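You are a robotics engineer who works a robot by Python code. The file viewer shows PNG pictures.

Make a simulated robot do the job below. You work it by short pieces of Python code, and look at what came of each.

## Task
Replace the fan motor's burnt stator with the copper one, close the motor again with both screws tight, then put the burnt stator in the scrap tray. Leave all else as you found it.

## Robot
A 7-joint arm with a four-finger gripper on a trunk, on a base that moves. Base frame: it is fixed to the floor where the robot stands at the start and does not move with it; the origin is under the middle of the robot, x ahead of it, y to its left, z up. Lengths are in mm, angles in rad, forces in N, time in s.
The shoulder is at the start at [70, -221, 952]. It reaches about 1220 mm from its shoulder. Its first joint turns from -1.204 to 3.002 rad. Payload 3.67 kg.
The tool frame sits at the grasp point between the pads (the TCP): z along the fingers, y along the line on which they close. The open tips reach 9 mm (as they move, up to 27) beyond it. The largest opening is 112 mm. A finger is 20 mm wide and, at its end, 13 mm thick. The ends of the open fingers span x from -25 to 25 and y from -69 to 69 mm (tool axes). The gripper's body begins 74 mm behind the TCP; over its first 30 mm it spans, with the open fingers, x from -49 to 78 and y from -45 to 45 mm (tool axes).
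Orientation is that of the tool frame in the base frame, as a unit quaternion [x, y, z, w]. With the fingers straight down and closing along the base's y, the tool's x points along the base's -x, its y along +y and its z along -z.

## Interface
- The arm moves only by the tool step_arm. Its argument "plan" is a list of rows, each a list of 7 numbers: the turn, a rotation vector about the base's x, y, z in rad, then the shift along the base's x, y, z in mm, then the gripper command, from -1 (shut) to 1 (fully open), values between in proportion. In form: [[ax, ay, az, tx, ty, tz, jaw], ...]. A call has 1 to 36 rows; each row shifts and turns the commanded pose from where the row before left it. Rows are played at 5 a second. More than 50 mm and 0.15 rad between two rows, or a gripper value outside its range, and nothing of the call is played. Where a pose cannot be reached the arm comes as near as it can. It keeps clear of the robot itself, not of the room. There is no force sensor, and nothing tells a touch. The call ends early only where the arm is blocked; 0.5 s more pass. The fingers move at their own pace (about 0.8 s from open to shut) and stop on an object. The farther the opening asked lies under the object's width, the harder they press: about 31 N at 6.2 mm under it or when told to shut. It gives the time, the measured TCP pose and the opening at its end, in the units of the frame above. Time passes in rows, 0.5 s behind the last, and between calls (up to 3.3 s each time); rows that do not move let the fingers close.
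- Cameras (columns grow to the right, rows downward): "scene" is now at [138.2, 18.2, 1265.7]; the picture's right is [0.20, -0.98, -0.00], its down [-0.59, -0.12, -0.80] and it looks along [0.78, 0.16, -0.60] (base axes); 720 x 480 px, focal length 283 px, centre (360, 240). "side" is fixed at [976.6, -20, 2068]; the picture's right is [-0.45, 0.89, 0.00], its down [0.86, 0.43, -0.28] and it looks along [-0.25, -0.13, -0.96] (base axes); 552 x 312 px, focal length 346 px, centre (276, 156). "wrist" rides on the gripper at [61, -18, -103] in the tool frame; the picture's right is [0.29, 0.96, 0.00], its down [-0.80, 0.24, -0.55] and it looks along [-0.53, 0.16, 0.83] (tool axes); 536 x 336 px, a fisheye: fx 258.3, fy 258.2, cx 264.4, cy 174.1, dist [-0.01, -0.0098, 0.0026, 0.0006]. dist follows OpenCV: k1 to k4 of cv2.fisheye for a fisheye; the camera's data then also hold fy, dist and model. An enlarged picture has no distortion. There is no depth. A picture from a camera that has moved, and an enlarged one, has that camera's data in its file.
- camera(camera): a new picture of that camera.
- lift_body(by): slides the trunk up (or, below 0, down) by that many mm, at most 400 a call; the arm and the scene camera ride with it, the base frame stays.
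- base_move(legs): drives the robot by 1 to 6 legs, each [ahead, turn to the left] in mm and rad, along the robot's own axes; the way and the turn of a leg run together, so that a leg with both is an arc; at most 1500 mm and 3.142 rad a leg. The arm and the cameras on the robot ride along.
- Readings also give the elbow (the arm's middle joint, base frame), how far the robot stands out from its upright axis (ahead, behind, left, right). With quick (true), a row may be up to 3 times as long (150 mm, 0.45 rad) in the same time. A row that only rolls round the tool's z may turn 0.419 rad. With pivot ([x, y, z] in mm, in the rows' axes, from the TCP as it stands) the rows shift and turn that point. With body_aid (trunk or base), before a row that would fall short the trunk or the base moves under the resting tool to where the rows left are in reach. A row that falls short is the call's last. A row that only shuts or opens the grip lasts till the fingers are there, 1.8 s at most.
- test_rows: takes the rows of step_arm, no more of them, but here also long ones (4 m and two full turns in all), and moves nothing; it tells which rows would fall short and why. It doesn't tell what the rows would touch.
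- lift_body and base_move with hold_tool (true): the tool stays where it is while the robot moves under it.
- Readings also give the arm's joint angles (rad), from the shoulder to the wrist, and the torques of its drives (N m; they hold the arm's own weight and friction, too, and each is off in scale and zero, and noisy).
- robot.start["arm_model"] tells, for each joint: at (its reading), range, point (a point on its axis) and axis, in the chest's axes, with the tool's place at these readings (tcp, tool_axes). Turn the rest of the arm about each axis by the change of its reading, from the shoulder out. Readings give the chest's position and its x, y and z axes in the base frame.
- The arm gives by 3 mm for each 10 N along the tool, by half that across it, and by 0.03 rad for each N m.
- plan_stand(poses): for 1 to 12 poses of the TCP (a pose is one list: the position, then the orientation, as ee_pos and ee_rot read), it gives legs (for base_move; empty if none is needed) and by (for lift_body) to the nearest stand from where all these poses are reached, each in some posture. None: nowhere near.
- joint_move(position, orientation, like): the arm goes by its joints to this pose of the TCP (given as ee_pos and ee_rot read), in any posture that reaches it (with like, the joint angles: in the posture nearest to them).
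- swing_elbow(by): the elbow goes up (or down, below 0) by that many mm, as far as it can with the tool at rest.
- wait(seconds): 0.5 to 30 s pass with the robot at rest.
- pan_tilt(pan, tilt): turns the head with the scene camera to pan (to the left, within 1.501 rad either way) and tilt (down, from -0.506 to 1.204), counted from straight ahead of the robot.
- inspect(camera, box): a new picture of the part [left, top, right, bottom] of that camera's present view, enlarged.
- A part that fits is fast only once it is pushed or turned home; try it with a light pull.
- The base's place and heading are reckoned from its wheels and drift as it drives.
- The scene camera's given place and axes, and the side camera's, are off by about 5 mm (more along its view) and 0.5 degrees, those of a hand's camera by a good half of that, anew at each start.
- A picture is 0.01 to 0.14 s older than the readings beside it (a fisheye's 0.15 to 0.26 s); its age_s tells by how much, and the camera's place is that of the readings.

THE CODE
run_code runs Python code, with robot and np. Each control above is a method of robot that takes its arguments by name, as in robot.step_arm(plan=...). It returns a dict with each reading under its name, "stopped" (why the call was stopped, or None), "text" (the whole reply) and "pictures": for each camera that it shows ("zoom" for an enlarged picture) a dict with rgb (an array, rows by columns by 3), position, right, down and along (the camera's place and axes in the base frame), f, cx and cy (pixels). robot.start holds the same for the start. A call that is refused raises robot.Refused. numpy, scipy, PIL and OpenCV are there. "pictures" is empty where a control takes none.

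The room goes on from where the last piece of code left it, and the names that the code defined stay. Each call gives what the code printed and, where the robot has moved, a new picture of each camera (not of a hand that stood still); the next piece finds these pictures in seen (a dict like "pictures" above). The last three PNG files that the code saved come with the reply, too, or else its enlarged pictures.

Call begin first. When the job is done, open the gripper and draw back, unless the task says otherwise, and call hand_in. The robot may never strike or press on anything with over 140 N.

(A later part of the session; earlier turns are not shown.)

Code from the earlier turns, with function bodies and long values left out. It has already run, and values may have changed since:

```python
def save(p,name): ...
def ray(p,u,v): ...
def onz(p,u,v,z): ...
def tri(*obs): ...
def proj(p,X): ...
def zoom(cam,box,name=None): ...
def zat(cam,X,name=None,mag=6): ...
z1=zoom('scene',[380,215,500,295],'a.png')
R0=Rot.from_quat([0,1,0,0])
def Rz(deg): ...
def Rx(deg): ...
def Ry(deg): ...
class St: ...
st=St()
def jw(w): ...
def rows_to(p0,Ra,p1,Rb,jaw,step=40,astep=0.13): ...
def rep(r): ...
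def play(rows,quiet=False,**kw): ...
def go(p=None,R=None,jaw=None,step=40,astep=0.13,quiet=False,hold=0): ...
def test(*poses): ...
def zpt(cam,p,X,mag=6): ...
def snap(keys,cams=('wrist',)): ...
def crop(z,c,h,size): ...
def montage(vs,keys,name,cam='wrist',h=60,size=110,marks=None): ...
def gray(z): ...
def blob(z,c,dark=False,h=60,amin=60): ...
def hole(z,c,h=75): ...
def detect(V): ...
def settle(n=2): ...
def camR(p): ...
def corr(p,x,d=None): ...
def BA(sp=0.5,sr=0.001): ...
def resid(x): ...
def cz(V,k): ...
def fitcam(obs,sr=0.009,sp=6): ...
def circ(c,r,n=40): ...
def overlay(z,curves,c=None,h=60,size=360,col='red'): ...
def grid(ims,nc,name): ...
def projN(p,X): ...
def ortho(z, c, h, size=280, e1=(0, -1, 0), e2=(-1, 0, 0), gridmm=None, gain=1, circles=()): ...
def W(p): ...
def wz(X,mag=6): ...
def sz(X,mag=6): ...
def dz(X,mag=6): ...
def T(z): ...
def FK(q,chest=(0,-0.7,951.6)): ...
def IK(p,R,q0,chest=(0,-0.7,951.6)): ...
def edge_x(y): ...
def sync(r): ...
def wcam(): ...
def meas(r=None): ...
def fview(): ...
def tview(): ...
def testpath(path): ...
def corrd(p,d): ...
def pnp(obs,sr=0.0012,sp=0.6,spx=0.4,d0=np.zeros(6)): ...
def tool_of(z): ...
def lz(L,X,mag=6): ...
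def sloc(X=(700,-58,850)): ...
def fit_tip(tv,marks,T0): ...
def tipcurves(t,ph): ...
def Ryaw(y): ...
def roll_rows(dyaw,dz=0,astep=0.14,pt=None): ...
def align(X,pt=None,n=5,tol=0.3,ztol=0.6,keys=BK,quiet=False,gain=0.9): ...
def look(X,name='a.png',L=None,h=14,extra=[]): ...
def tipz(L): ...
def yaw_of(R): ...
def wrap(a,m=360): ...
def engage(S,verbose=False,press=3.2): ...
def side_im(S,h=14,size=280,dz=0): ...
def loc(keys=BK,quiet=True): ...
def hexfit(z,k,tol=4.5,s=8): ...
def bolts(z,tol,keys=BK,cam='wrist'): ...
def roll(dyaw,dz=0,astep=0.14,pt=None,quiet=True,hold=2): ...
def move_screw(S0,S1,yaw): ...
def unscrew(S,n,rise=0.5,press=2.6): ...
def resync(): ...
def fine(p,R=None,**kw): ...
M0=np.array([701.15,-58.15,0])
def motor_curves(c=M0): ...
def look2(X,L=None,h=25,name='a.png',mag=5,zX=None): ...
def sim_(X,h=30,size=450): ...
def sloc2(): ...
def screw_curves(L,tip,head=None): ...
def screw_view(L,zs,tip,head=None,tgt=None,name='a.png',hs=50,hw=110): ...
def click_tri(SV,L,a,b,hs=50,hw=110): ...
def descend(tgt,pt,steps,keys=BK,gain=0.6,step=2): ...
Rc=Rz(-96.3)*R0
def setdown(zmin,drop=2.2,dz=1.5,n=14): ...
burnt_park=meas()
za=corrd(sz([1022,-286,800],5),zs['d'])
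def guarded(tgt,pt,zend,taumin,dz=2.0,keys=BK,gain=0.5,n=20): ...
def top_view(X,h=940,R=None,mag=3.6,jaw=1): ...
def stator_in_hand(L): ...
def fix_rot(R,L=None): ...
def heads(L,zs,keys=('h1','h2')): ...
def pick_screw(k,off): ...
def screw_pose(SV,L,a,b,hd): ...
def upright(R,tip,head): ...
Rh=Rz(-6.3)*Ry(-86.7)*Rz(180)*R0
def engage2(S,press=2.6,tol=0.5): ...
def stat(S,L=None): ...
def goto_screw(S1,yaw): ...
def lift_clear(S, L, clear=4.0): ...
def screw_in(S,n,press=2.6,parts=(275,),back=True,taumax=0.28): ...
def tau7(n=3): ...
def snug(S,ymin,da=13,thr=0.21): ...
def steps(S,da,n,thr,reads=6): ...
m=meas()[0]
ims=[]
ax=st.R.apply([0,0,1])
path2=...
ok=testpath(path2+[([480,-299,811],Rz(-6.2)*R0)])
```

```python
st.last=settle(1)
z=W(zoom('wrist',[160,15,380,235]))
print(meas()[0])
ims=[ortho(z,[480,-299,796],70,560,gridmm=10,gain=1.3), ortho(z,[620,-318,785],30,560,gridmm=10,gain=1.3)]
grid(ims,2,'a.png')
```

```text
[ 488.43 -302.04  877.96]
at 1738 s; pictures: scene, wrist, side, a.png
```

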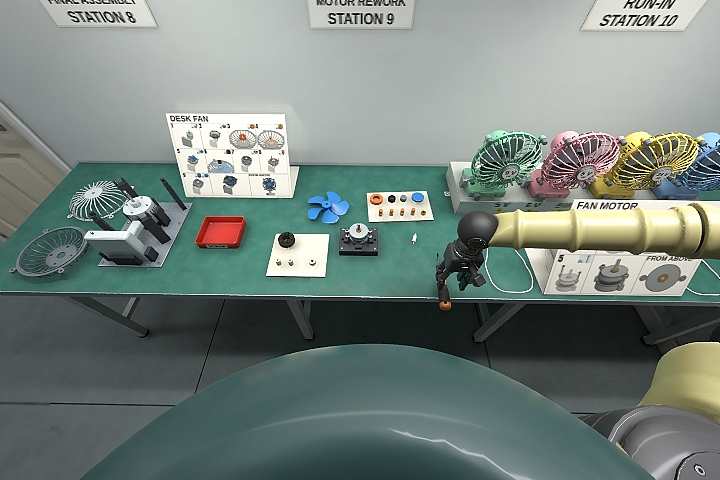

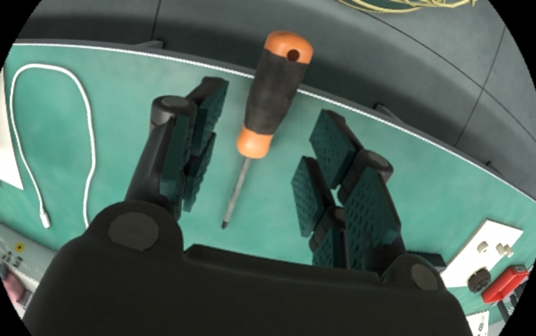

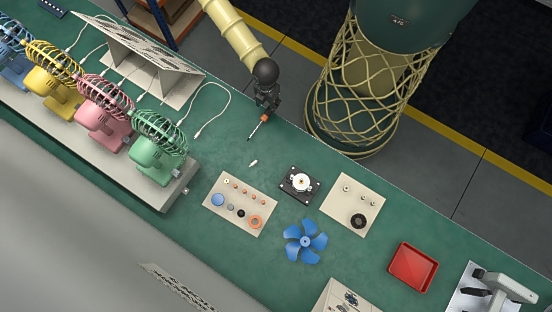

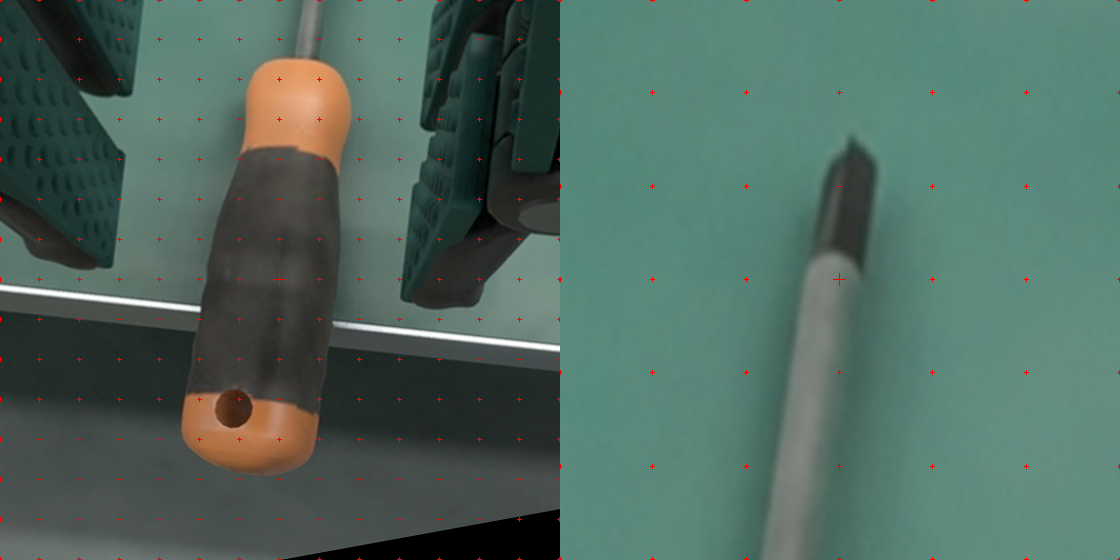

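```python
Rg=Rz(-8)*R0; G2=np.array([479.0,-297.0,811.])
resync(); go(G2+[0,0,45],Rg,jaw=jw(56),step=15); st.yaw=-8
fine(G2+[0,0,25],Rg,n=2); fine(G2,Rg,n=3)
print(meas()[0])
z=W(zoom('wrist',[160,40,380,260])); ims=[overlay(z,[])]; grid(ims,1,'a.png')
```

```text
t 1739.1 pos [ 479.4 -296.   855.3] err [ 0.4  1.  -0.7] rerr(deg) [ 0.12  0.11 -0.02] w 56.4 stop None
   q [ 1.52  1.2   1.07  2.31  1.17  1.19 -1.8 ] tau [24.28  0.55 16.09  5.27 -0.12 -0.12  0.04]
fine: at [ 479.49 -295.64  837.43] err [0.49 1.36 1.43] cmd-off [-0.58 -0.53 -0.1 ] rerr [ 0.18  0.1  -0.09] w 56.4
fine: at [ 478.51 -296.61  811.66] err [-0.49  0.39  0.66] cmd-off [ 1.09 -0.67  0.13] rerr [ 0.09  0.13 -0.07] w 56.4
[ 478.51 -296.61  811.66]
at 1743 s; pictures: scene, wrist, side, a.png
```

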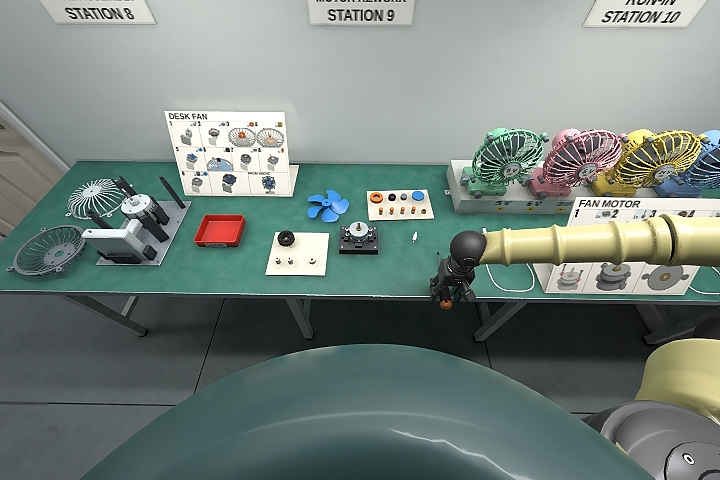

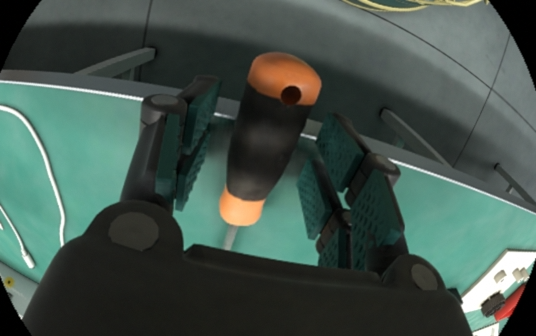

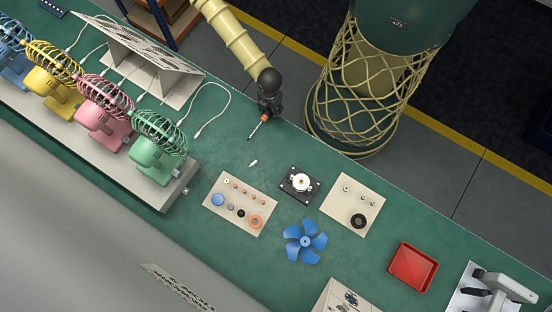

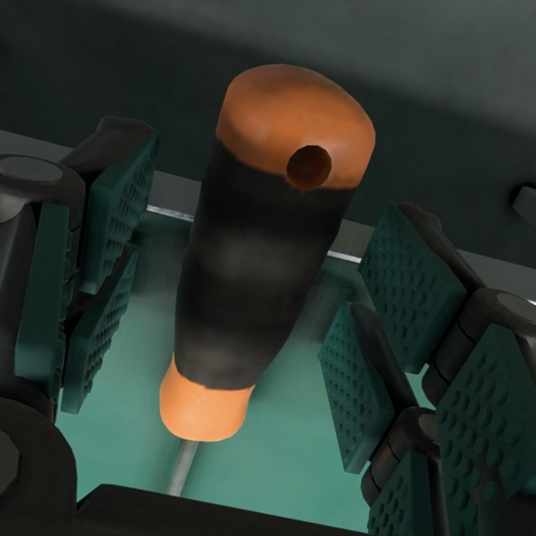

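```python
r=go(jaw=-1,hold=4); pick2=meas(); print(pick2[0])
ims=[overlay(zoom('wrist',[160,40,380,260]),[])]
r=go(st.p+[0,0,5],step=1.5,hold=2); ims.append(overlay(zoom('wrist',[160,40,380,260]),[]))
if r['gripper_width']>28:
    r=go(st.p+[35,-5,3],step=6,hold=2); ims.append(overlay(zoom('wrist',[160,40,380,260]),[]))
grid(ims,3,'a.png')
```

```text
t 1744.5 pos [ 478.9 -296.5  811. ] err [ 0.14  0.3  -0.33] rerr(deg) [ 0.24  0.21 -0.02] w 33.3 stop None
   q [ 1.46  1.17  1.04  2.27  1.11  1.13 -1.78] tau [25.01  1.99 15.82  5.98 -0.23 -0.06  0.09]
[ 479.5  -296.43  810.93]
t 1745.8 pos [ 480.4 -296.9  816.1] err [ 1.64 -0.1  -0.23] rerr(deg) [ 0.24  0.21 -0.02] w 33.3 stop None
   q [ 1.47  1.17  1.05  2.27  1.12  1.14 -1.79] tau [25.06  2.17 15.92  5.51 -0.21 -0.15  0.05]
t 1747.5 pos [ 515.3 -303.   820. ] err [ 1.54 -1.2   0.67] rerr(deg) [ 0.24  0.21 -0.02] w 33.3 stop None
   q [ 1.5   1.14  1.05  2.2   1.18  1.13 -1.84] tau [26.4   1.34 16.55  4.9  -0.3  -0.12  0.11]
at 1748 s; pictures: scene, wrist, side, a.png
```

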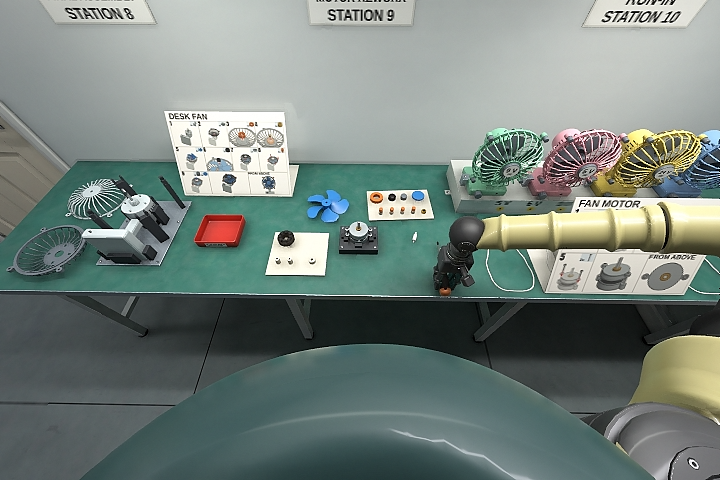

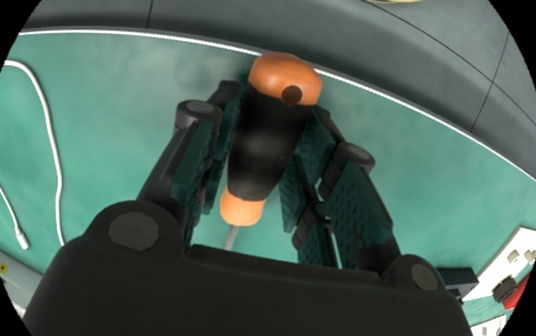

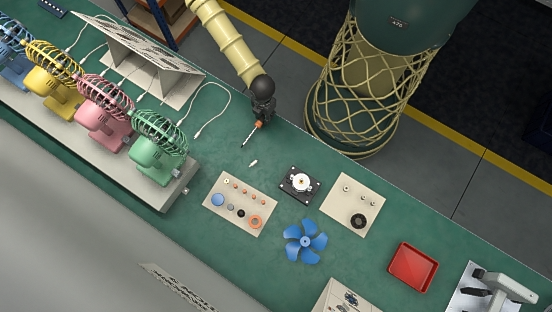

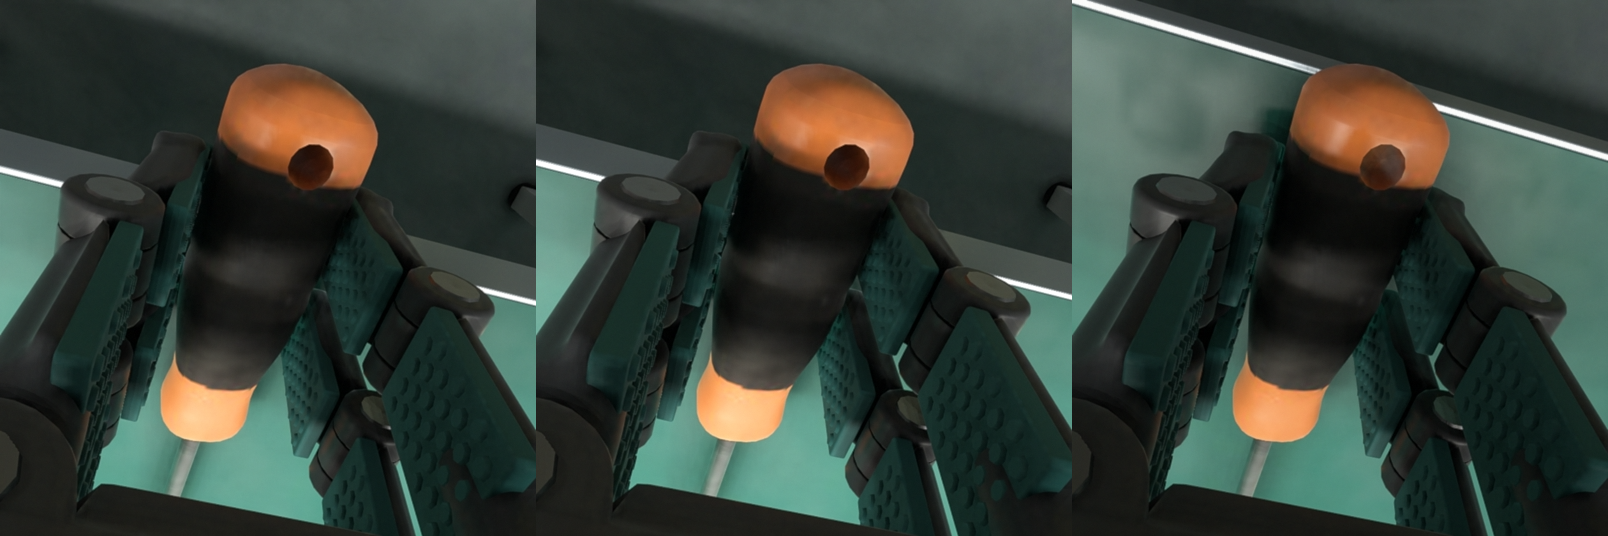

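```python
resync()
Rb=Rz(-94.9)*R0
path3=[([520,-295,835],Rz(-15)*R0),([545,-200,835],Rz(-65)*R0),([560,-110,835],Rb),([568.5,-33.5,835],Rb)]
if testpath(path3+[([568.5,-33.5,811],Rb)]):
    for p_,R_ in path3:
        r=go(p_,R_,step=12,astep=0.07)
        if r['stopped'] or r['gripper_width']<30: break
    st.yaw=-94.9; st.last=settle(1); print(meas()[0])
ims=[overlay(zoom('wrist',[160,40,380,260]),[])]; grid(ims,1,'a.png')
```

```text
every row is in reach
t 1748.4 pos [ 519.4 -294.   833.6] err [-0.6  1.  -1.4] rerr(deg) [-0.07  0.36 -0.4 ] w 33.3 stop None
   q [ 1.49  1.13  1.1   2.21  1.2   1.17 -1.71] tau [26.76  1.34 16.69  4.24 -0.15 -0.1   0.07]
t 1751.4 pos [ 543.  -201.2  833. ] err [-2.  -1.2 -2. ] rerr(deg) [ 0.28  0.23 -0.35] w 33.3 stop None
   q [ 1.43  0.95  1.2   2.18  1.21  1.23 -0.69] tau [31.76  2.79 17.72  4.97 -0.32 -0.1   0.03]
t 1753.5 pos [ 559.9 -110.4  833.9] err [-0.1 -0.4 -1.1] rerr(deg) [ 0.17  0.15 -0.37] w 33.3 stop None
   q [ 1.37  0.77  1.28  2.12  1.22  1.29 -0.06] tau [35.84  1.91 18.34  4.84 -0.29 -0.08  0.07]
t 1755.4 pos [567.7 -32.4 834.7] err [-0.8  1.1 -0.3] rerr(deg) [ 0.17  0.15 -0.21] w 33.3 stop None
   q [1.36 0.62 1.31 2.05 1.23 1.32 0.02] tau [38.41  0.75 19.21  4.75 -0.32 -0.13  0.05]
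[567.06 -33.3  834.43]
at 1756 s; pictures: scene, wrist, side, a.png
```

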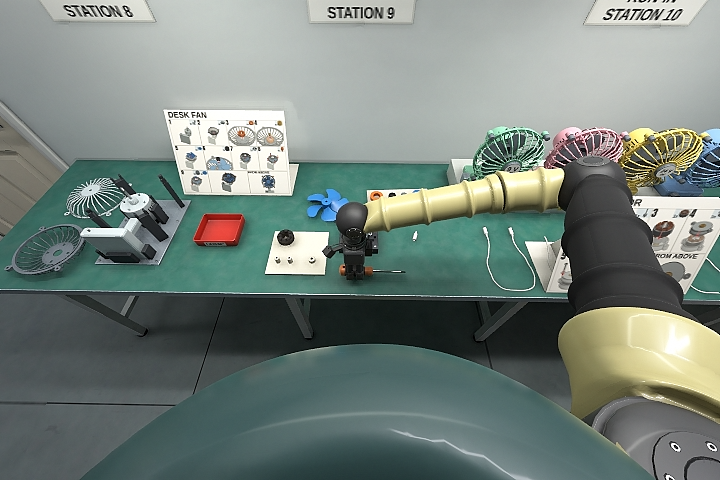

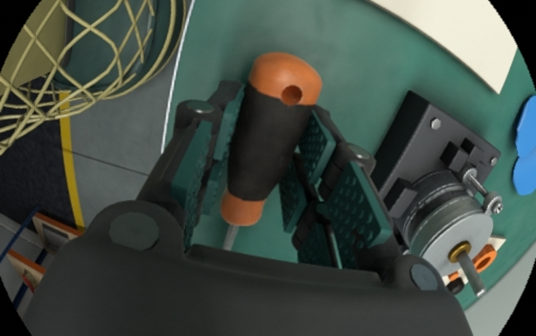

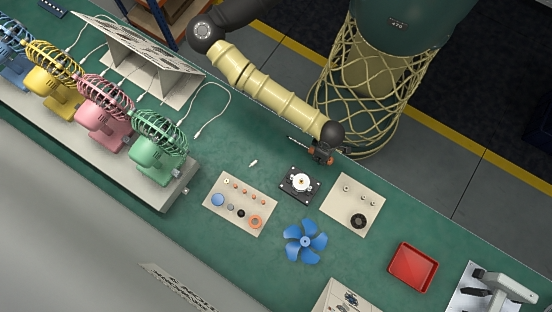

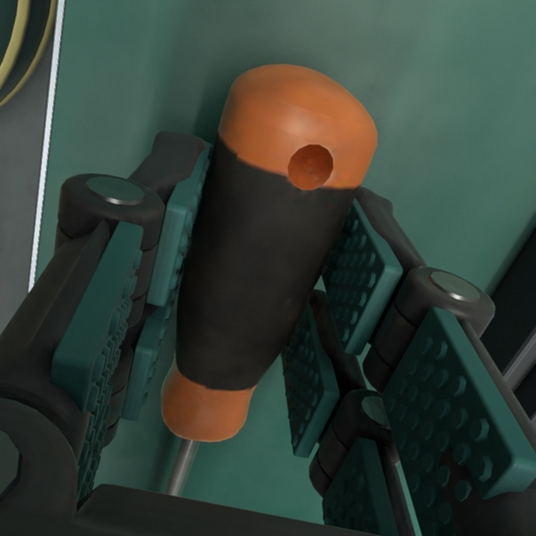

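```python
fine([568.3,-33.4,816],Rb,n=2)
m=meas()[0]; go(st.p+[0,0,810.8-m[2]],step=1.5,quiet=True,hold=2); m=meas()[0]; print(m, st.last['joint torques'][0])
if m[2]>811.6: go(st.p+[0,0,810.6-m[2]],step=1.5,quiet=True,hold=2); print(meas()[0], st.last['joint torques'][0])
go(jaw=jw(40),hold=3); go(jaw=jw(56),hold=3)
ims=[overlay(zoom('wrist',[160,40,380,260]),[])]
go(st.p+[0,0,40],step=8,quiet=True); go(st.p+[0,0,90],step=20)
grid(ims,1,'a.png')
```

```text
fine: at [568.29 -33.52 817.16] err [-0.01 -0.12  1.16] cmd-off [0.24 0.34 1.43] rerr [-0.25 -0.07  0.15] w 33.3
[567.6  -32.93 811.37] 37.91
t 1760.8 pos [566.2 -33.8 810.2] err [-2.1  -0.34 -0.02] rerr(deg) [ 0.   -0.   -0.28] w 40.0 stop None
   q [1.34 0.6  1.29 2.03 1.2  1.3  0.02] tau [38.91  0.62 18.66  5.03 -0.22 -0.03  0.09]
t 1762.0 pos [566.4 -34.1 810. ] err [-1.9  -0.64 -0.22] rerr(deg) [ 0.   -0.   -0.28] w 55.9 stop None
   q [1.34 0.6  1.29 2.03 1.2  1.3  0.02] tau [38.49  0.71 18.49  4.8  -0.22 -0.07  0.13]
t 1765.0 pos [569.  -32.8 941.9] err [0.7  0.66 1.68] rerr(deg) [ 0.   -0.   -0.28] w 55.9 stop None
   q [1.49 0.64 1.4  2.14 1.39 1.42 0.03] tau [38.4  -0.5  19.12  1.94 -0.15 -0.07  0.07]
at 1765 s; pictures: scene, wrist, side, a.png
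```

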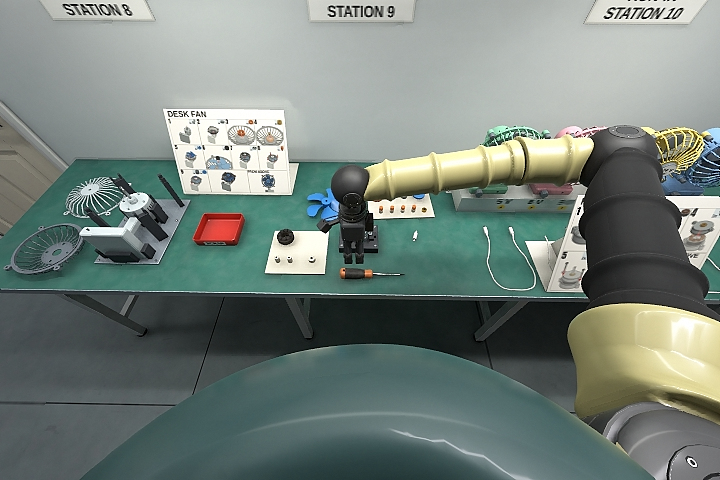

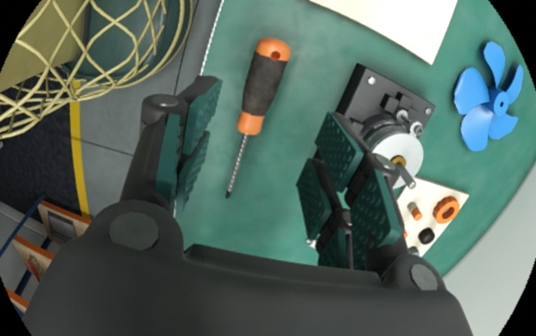

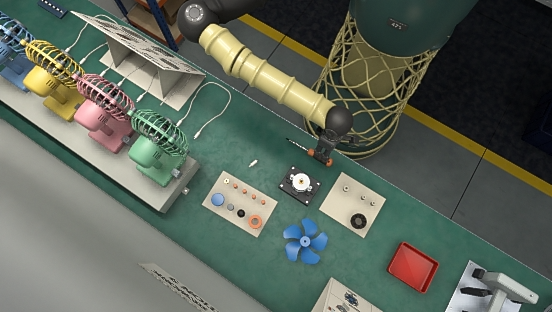

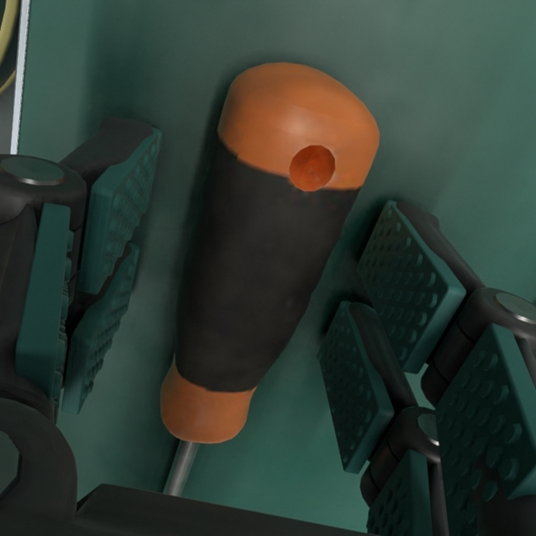

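```python
resync(); go([640,150,990],Rc,jaw=jw(70),step=30); st.yaw=-96.3
r=robot.lift_body(by=-280,hold_tool=True); r=robot.pan_tilt(pan=-0.13,tilt=0.68); st.last=settle(1.5); m,Rm=meas(); st.p=m.copy(); st.R=Rm
zn_=sloc(); print(zn_['position'],zn_['n'])
def cal(z):
    det=bolts(z,12); d,res=pnp([(z,k,q) for k,q in det.items()],sr=0.01,sp=4); print(len(det),res); return corrd(z,d)
C=np.r_[M0[:2],850.]
ims=[]
for zz_ in (z1,za,zn_):
    try: ims.append(ortho(cal(zz_),C,55,500,e1=(0,-1,0),e2=(0,0,-1),gridmm=10,gain=1.3))
    except Exception as e: print(e)
grid(ims,3,'a.png')
```

```text
t 1767.1 pos [638.5 150.3 989.2] err [-1.5  0.3 -0.8] rerr(deg) [ 0.    0.   -0.35] w 70.3 stop None
   q [1.51 0.27 1.48 1.79 1.49 1.48 0.07] tau [44.37 -1.21 21.87  0.61 -0.3  -0.15  0.11]
[ 144.82  -11.58 1532.94] 4
0 0
0 0
4 0.091169150825408
at 1773 s; pictures: scene, wrist, side, a.png
```

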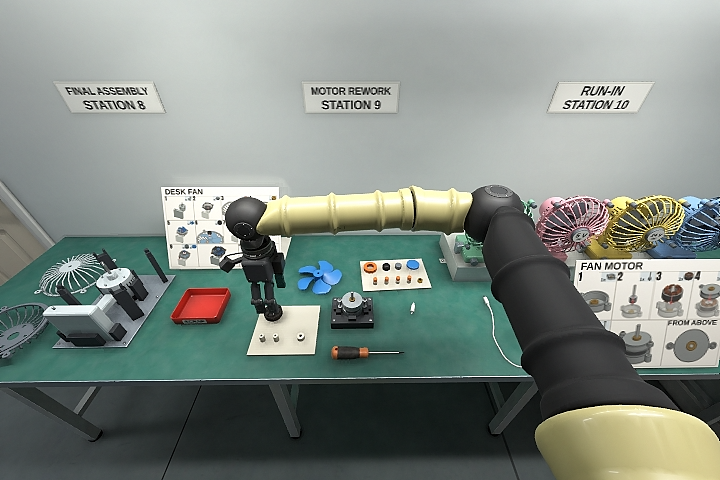

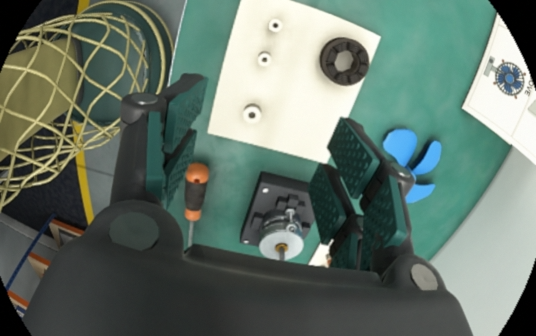

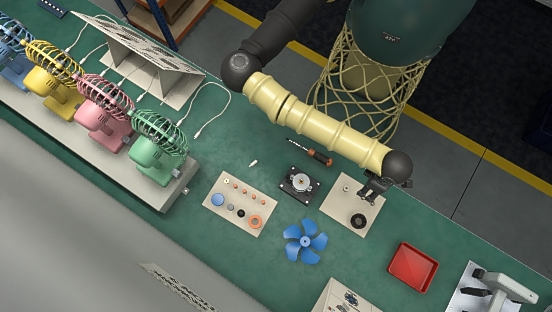

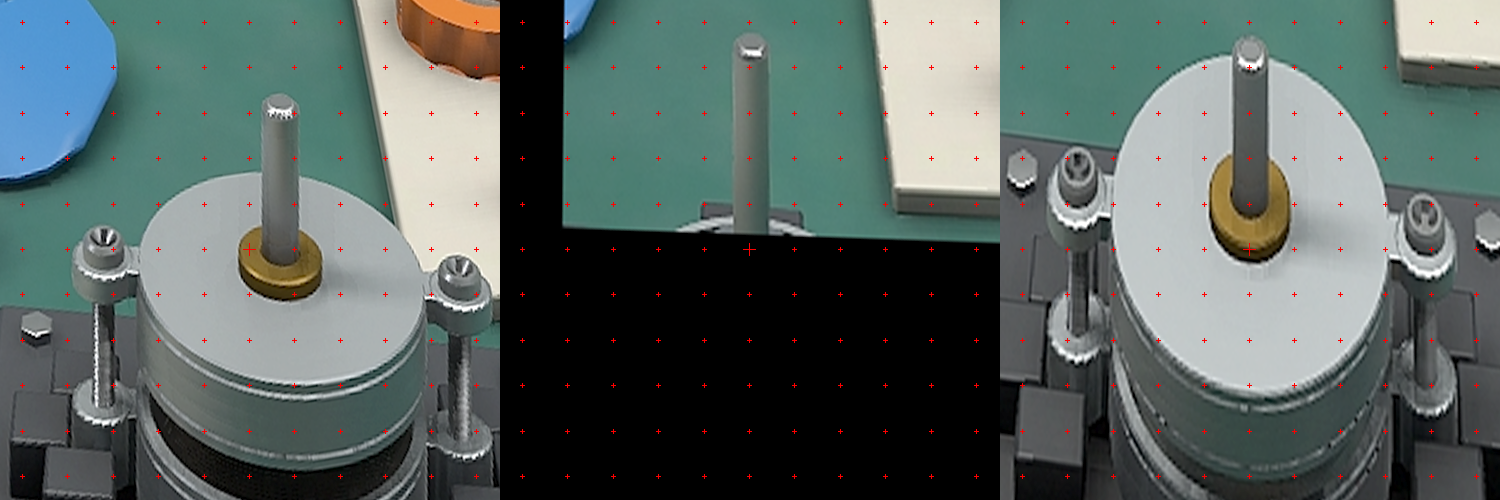

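```python
print(st.last['text'])
print(robot.start['head pan, tilt'], robot.start['trunk travel left (down, up)'])
```

```text
t: 1773.3
ee_pos: [637.4, 149.6, 989.3]
ee_rot: [0.747, 0.665, 0.001, -0.001]
gripper_width: 70.3
joint angles: [1.573, 0.274, 1.55, 1.801, 1.567, 1.552, 0.073]
joint torques: [45.16, -0.62, 21.47, -0.71, -0.22, -0.1, 0.1]
elbow: [580.3, -329.3, 1221.7]
trunk travel left (down, up): [-670.0, 170.0]
robot x, y, heading: [0.3, -0.7, 0.002]
stands out: [697.0, 280.0, 300.0, 392.0]
chest position: [1.0, -0.6, 1221.3]
chest axes: [[1.0, 0.0, -0.0002], [0.0, 1.0, 0.0002], [0.0002, -0.0002, 1.0]]
head pan, tilt: [-0.127, 0.681]
[0.206, 0.644] [-400.0, 440.0]
at 1773 s; pictures: none, as the robot has not moved
```

```python
r=robot.lift_body(by=-120,hold_tool=True); print(r['stopped']); print(r['text'])
```

```text
None
t: 1775.7
ee_pos: [638.3, 150.1, 991.2]
ee_rot: [0.747, 0.665, 0.001, -0.001]
gripper_width: 70.3
joint angles: [1.686, 0.269, 1.653, 1.778, 1.702, 1.658, 0.066]
joint torques: [44.09, -0.16, 21.35, -2.55, -0.32, -0.16, 0.15]
elbow: [578.2, -322.5, 1167.4]
trunk travel left (down, up): [-550.0, 290.0]
robot x, y, heading: [0.3, -0.7, 0.002]
stands out: [697.0, 280.0, 300.0, 393.0]
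chest position: [-0.5, -0.4, 1104.3]
chest axes: [[1.0, 0.0, 0.0], [0.0, 1.0, 0.0001], [0.0, -0.0001, 1.0]]
head pan, tilt: [-0.127, 0.681]
at 1776 s; pictures: scene, wrist, side
```

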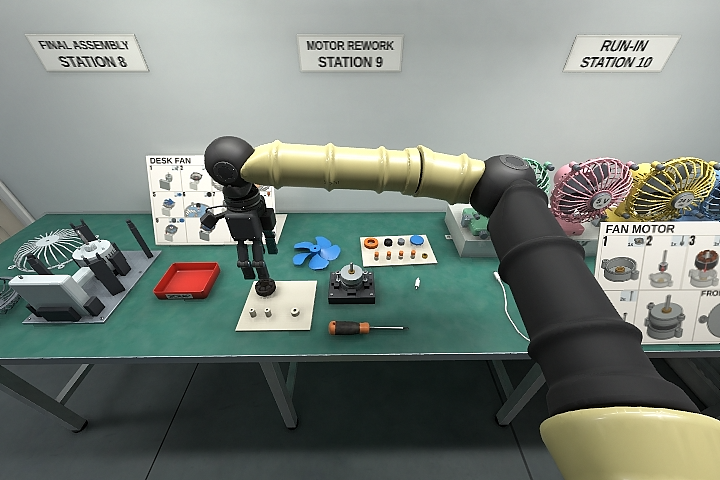

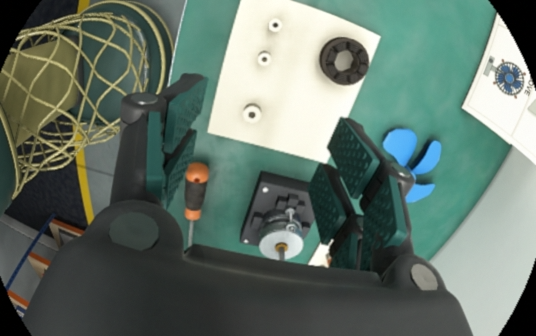

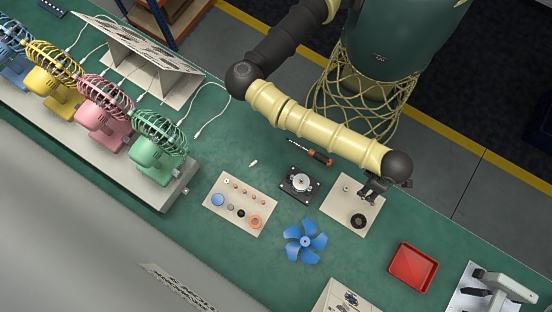

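```python
r=robot.lift_body(by=-150,hold_tool=True); print(r['stopped'], r['trunk travel left (down, up)'], r['elbow'])
r=robot.pan_tilt(pan=0.206,tilt=0.644); st.last=settle(1.5); m,Rm=meas(); st.p=m.copy(); st.R=Rm
s0=robot.start['pictures']['scene']; sn=robot.camera(camera='scene')['pictures']['scene']
u,v=proj(s0,C+[-5,-7,-15]); print(u,v, sn['position'], s0['position'])
zn_=zoom('scene',[u-60,v-40,u+60,v+40])
ims=[ortho(zz_,C+[0,-7,-20],60,700,e1=(0,-1,0),e2=(0,0,-1),gridmm=10,gain=1.3) for zz_ in (z1,zn_)]
grid(ims,2,'a.png')
```

```text
None [-400.0, 440.0] [567.0, -309.6, 1096.5]
441.1716968142328 251.180075289268 [ 138.2   18.2 1266.3] [ 138.2   18.2 1265.7]
at 1781 s; pictures: scene, wrist, side, a.png
```

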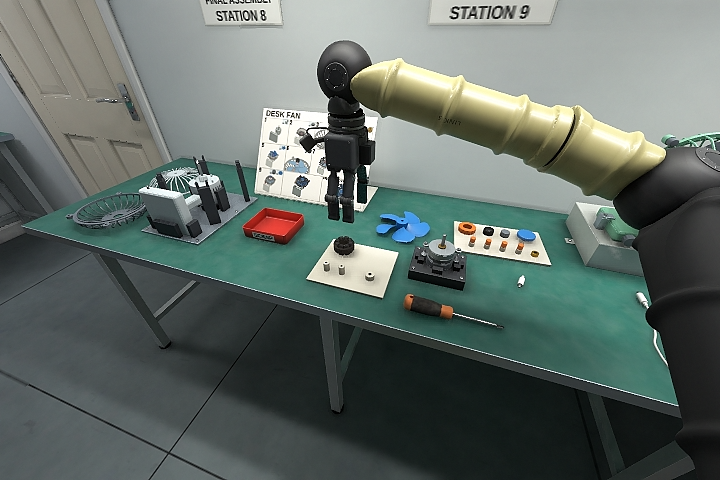

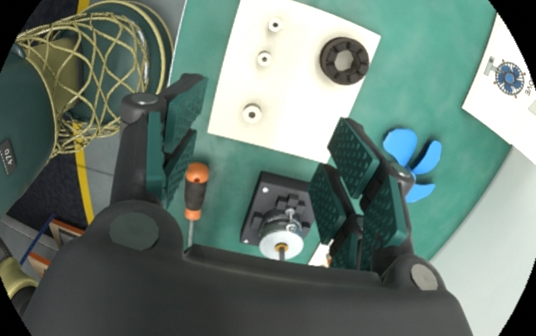

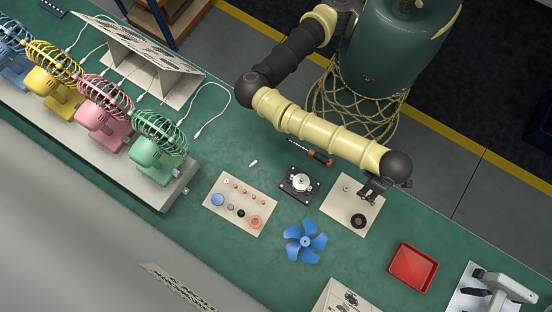

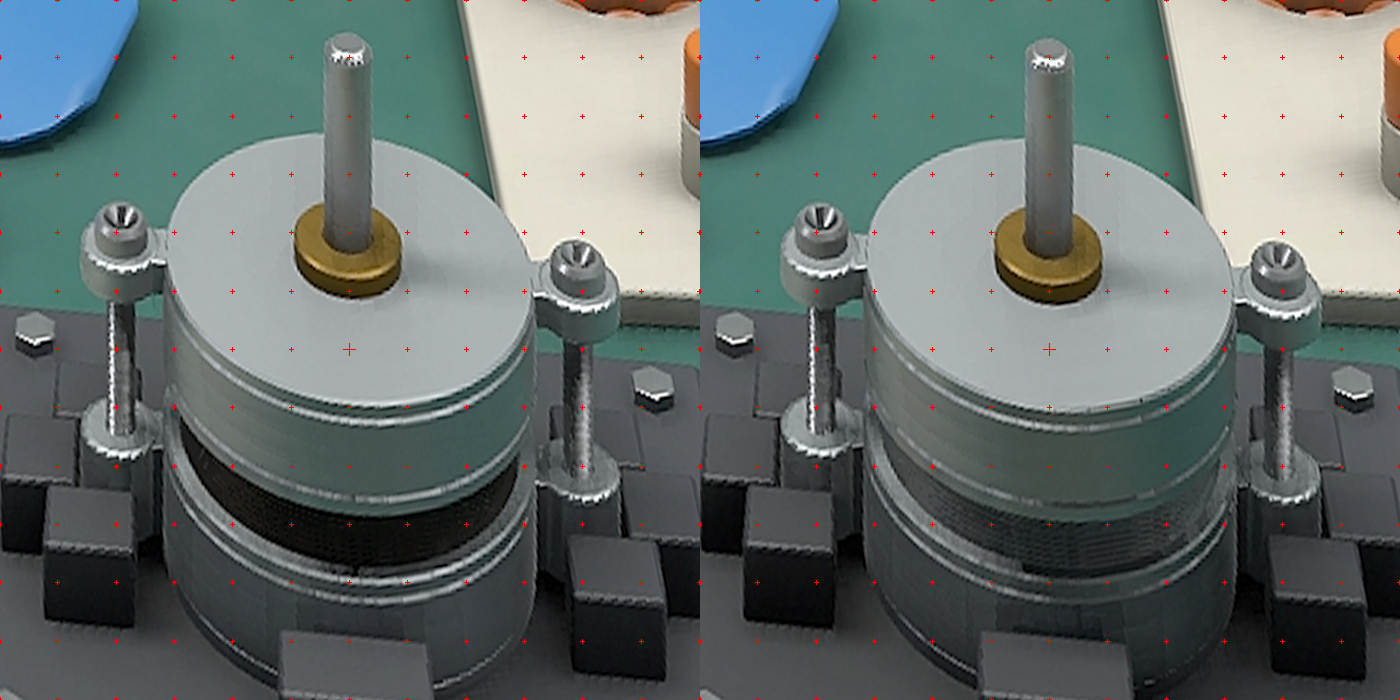

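```python
r=robot.lift_body(by=120,hold_tool=True); print(r['stopped'], r['trunk travel left (down, up)'], r['elbow'])
r=robot.pan_tilt(pan=0.45,tilt=0.7); st.last=settle(1.5); m,Rm=meas(); st.p=m.copy(); st.R=Rm
print(burnt_park)
B=np.array([724.8,188.0,826.0])
go([B[0],B[1],905],Rc,step=20); st.last=settle(1)
zb_=wz(B+[0,0,-16],2.2)
zt_=sz([785,420,790],4); zd_=dz([785,420,790],5)
ims=[ortho(zb_,B+[0,0,-16],45,450,gridmm=10,gain=1.6,circles=(27,)),ortho(zt_,[785,420,812],100,450,gridmm=20),ortho(zd_,[785,420,812],100,450,gridmm=20)]
grid(ims,3,'a.png')
```

```text
None [-520.0, 320.0] [574.3, -322.8, 1150.7]
(array([724.77, 188.04, 825.97]), Rotation.from_matrix(array([[ 0.11,  0.99,  0.  ],
                            [ 0.99, -0.11,  0.  ],
                            [ 0.  ,  0.  , -1.  ]])))
t 1788.4 pos [724.1 186.7 905. ] err [-0.7 -1.3 -0. ] rerr(deg) [ 0.01  0.16 -0.35] w 70.3 stop None
   q [ 1.64  0.17  1.59  1.53  1.64  1.61 -0.09] tau [49.01  0.19 21.52 -1.83 -0.27 -0.11  0.1 ]
at 1789 s; pictures: scene, wrist, side, a.png
```

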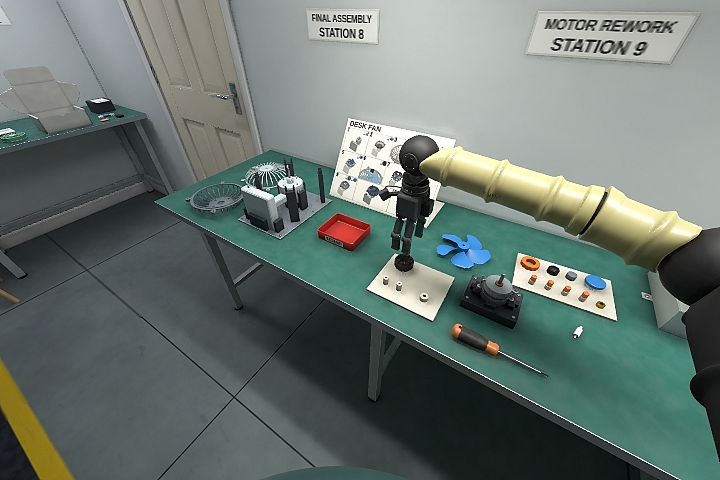

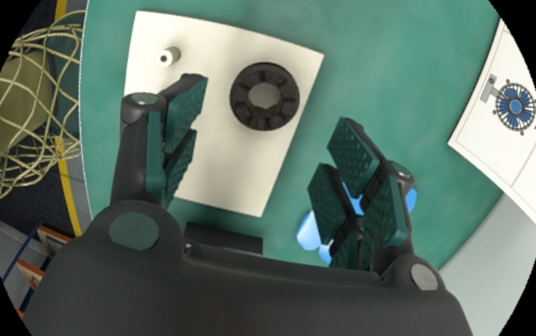

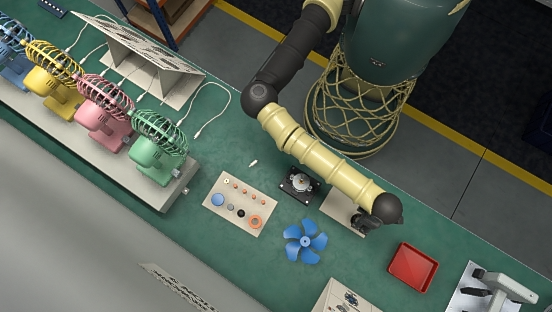

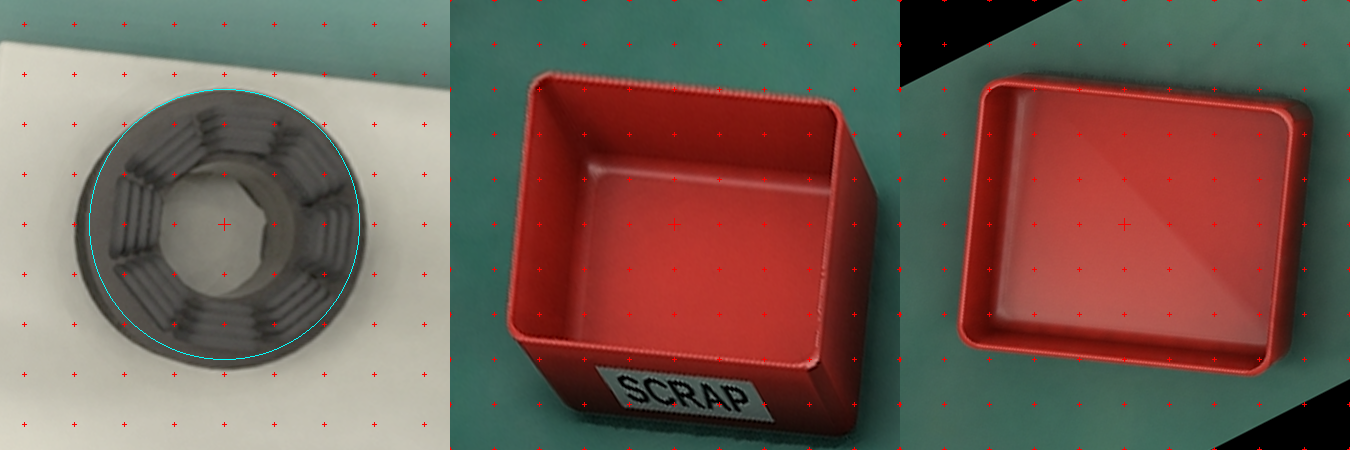

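```python
B=np.array([724.2,188.2,826.0])
print(testpath([(B,Rc),(B+[0,0,60],Rc),([785,419,886],Rc),([785,419,820],Rc)]))
fine(B+[0,0,30],Rc,n=2); fine(B,Rc,n=2)
ims=[overlay(zoom('wrist',[160,40,380,260]),[])]
r=go(jaw=jw(47.5),hold=5); bp=meas()[0]; print(bp)
r=go(st.p+[0,0,8],step=2.5,hold=2); ims.append(overlay(zoom('wrist',[160,40,380,260]),[]))
grid(ims,2,'a.png')
```

```text
every row is in reach
True
fine: at [724.96 189.57 857.26] err [0.76 1.37 1.26] cmd-off [1.97 2.4  2.84] rerr [-0.09  0.09  0.1 ] w 70.3
fine: at [724.3  189.48 827.2 ] err [0.1  1.28 1.2 ] cmd-off [-0.53 -0.3  -0.18] rerr [-0.08  0.13  0.16] w 70.3
t 1794.6 pos [724.3 189.2 827.7] err [0.05 0.36 1.1 ] rerr(deg) [-0.14  0.33 -0.02] w 54.3 stop None
   q [ 1.56  0.17  1.55  1.52  1.56  1.55 -0.1 ] tau [48.32 -3.01 21.88 -0.14  0.08 -0.63  0.14]
[724.13 188.82 827.37]
t 1796.0 pos [724.6 188.  836. ] err [ 0.35 -0.84  1.4 ] rerr(deg) [-0.14  0.33 -0.02] w 54.3 stop None
   q [ 1.57  0.17  1.55  1.53  1.57  1.55 -0.1 ] tau [50.02 -0.27 23.08 -0.7  -0.29 -0.03  0.1 ]
at 1796 s; pictures: scene, wrist, side, a.png
```

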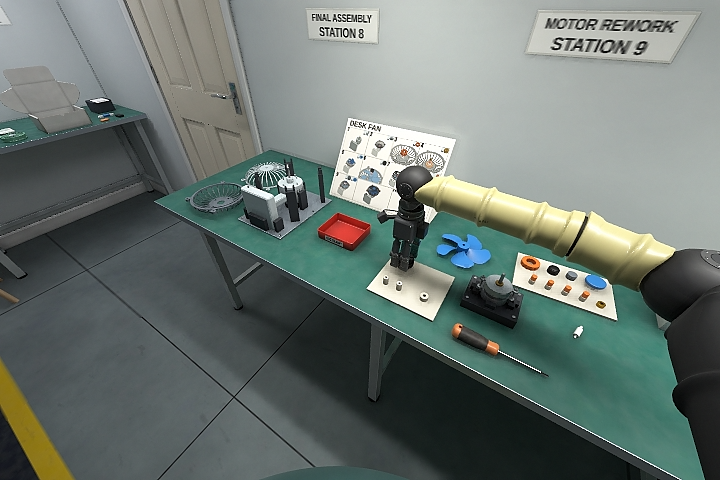

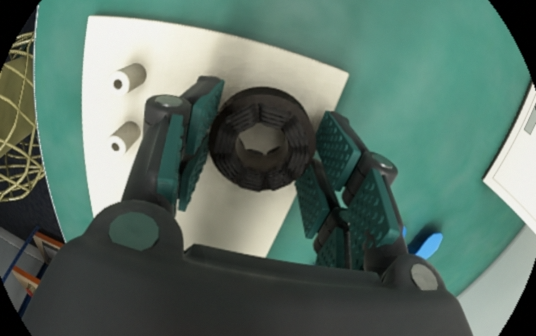

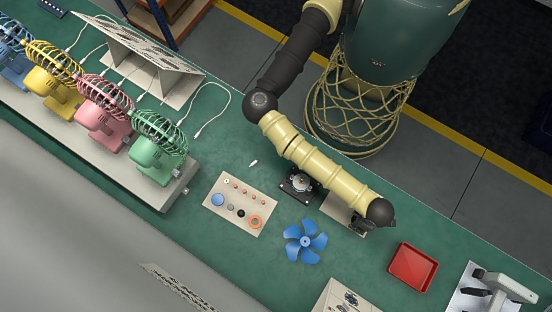

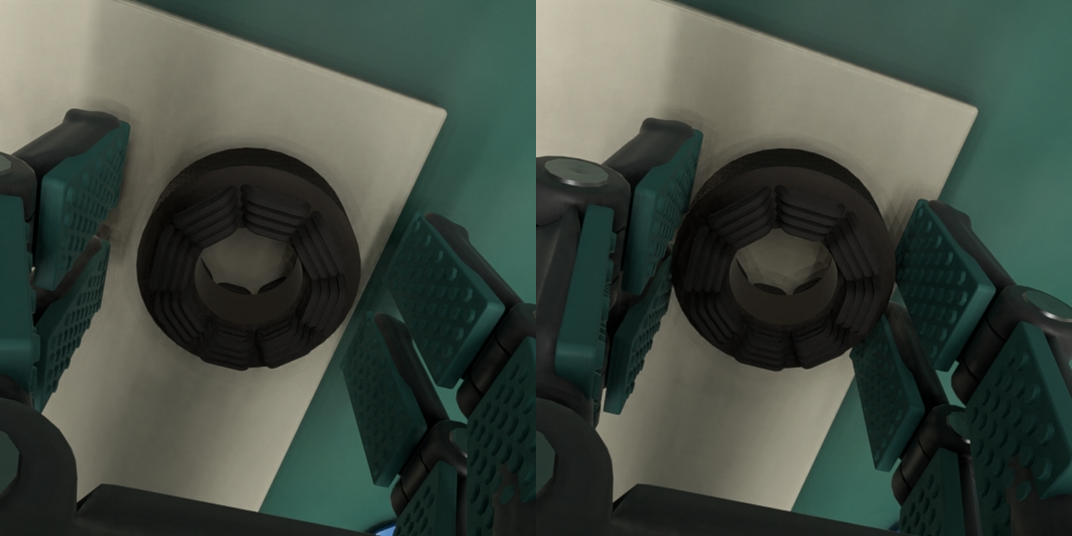

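```python
go(st.p+[0,0,42],step=10,quiet=True); resync()
r=go([785,419,878],Rc,step=15); st.last=settle(1); print(meas()[0], r['elbow'])
z=W(robot.camera(camera='wrist')['pictures']['wrist'])
ims=[ortho(z,[785,419,812],100,450,gridmm=20), overlay(sz([785,419,830],3),[])]
grid(ims,2,'a.png')
```

```text
t 1801.0 pos [785.  420.5 879.2] err [0.  1.5 1.2] rerr(deg) [-0.14  0.33 -0.02] w 54.3 stop None
   q [ 1.61 -0.39  1.58  0.72  1.6   1.59 -0.35] tau [50.83  0.21 15.48 -1.38 -0.25 -0.13  0.13]
[784.13 420.63 879.28] [539.3, 8.1, 1087.4]
at 1802 s; pictures: scene, wrist, side, a.png
```

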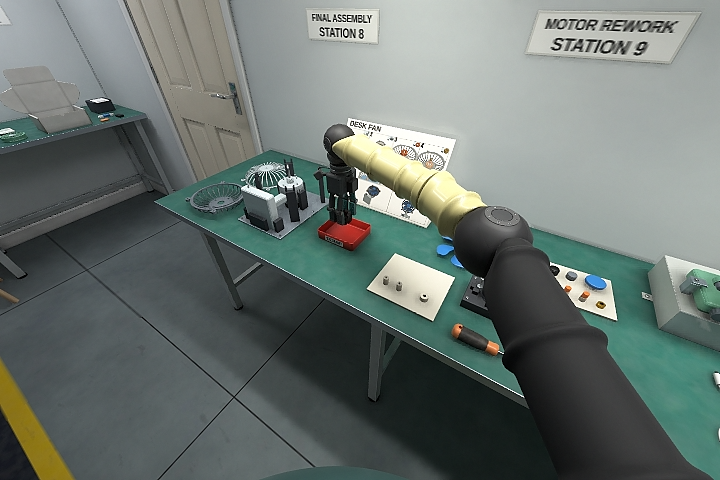

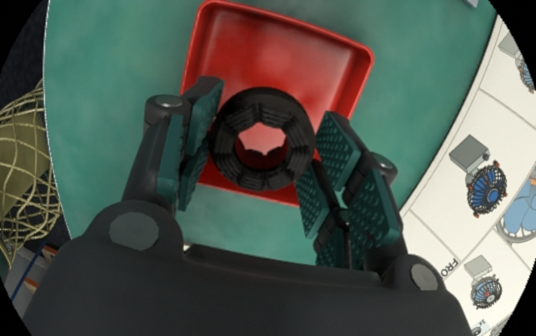

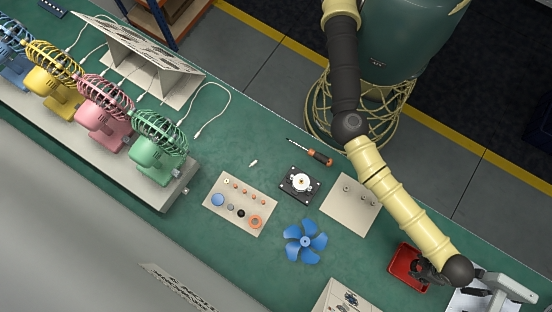

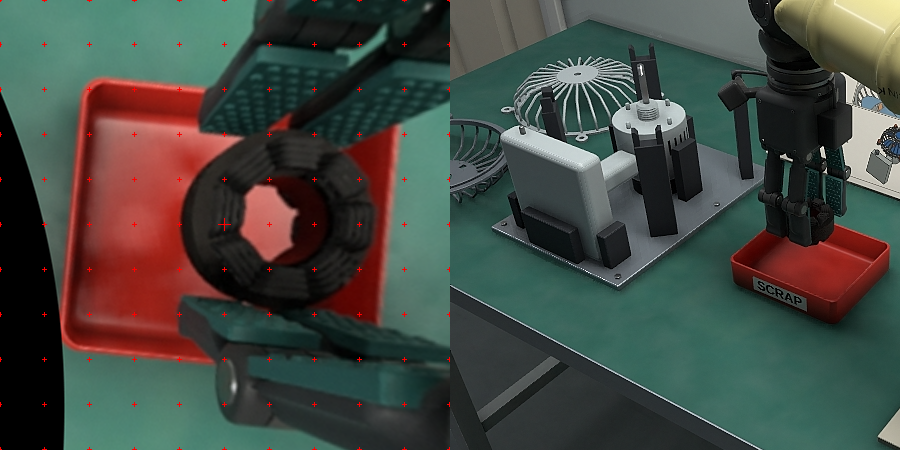

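```python
r=go([785,418,850],Rc,step=8,quiet=True,hold=1); r=go([785,418,831],Rc,step=4,hold=2); st.last=settle(1); print(meas()[0])
m=setdown(820.5,dz=1.3)
ims=[overlay(zoom('wrist',[160,40,380,260]),[]), overlay(sz([785,419,800],5),[])]
grid(ims,2,'a.png')
```

```text
t 1804.9 pos [782.2 417.7 832.7] err [-2.8 -0.3  1.7] rerr(deg) [-0.14  0.33 -0.02] w 54.3 stop None
   q [ 1.56 -0.38  1.55  0.74  1.58  1.55 -0.35] tau [50.92 -1.19 15.47 -0.64 -0.29 -0.15  0.13]
[782.62 418.21 833.68]
  z 831.7 dtau 0.5
  z 829.7 dtau 0.2
  z 828.9 dtau -0.1
  z 828.0 dtau -0.1
  z 827.9 dtau -0.3
  z 826.2 dtau -0.1
  z 825.7 dtau 0.1
  z 824.2 dtau 0.2
  z 823.9 dtau -1.8
  z 823.9 dtau -2.0
  z 823.8 dtau -6.5
at 1813 s; pictures: scene, wrist, side, a.png
```

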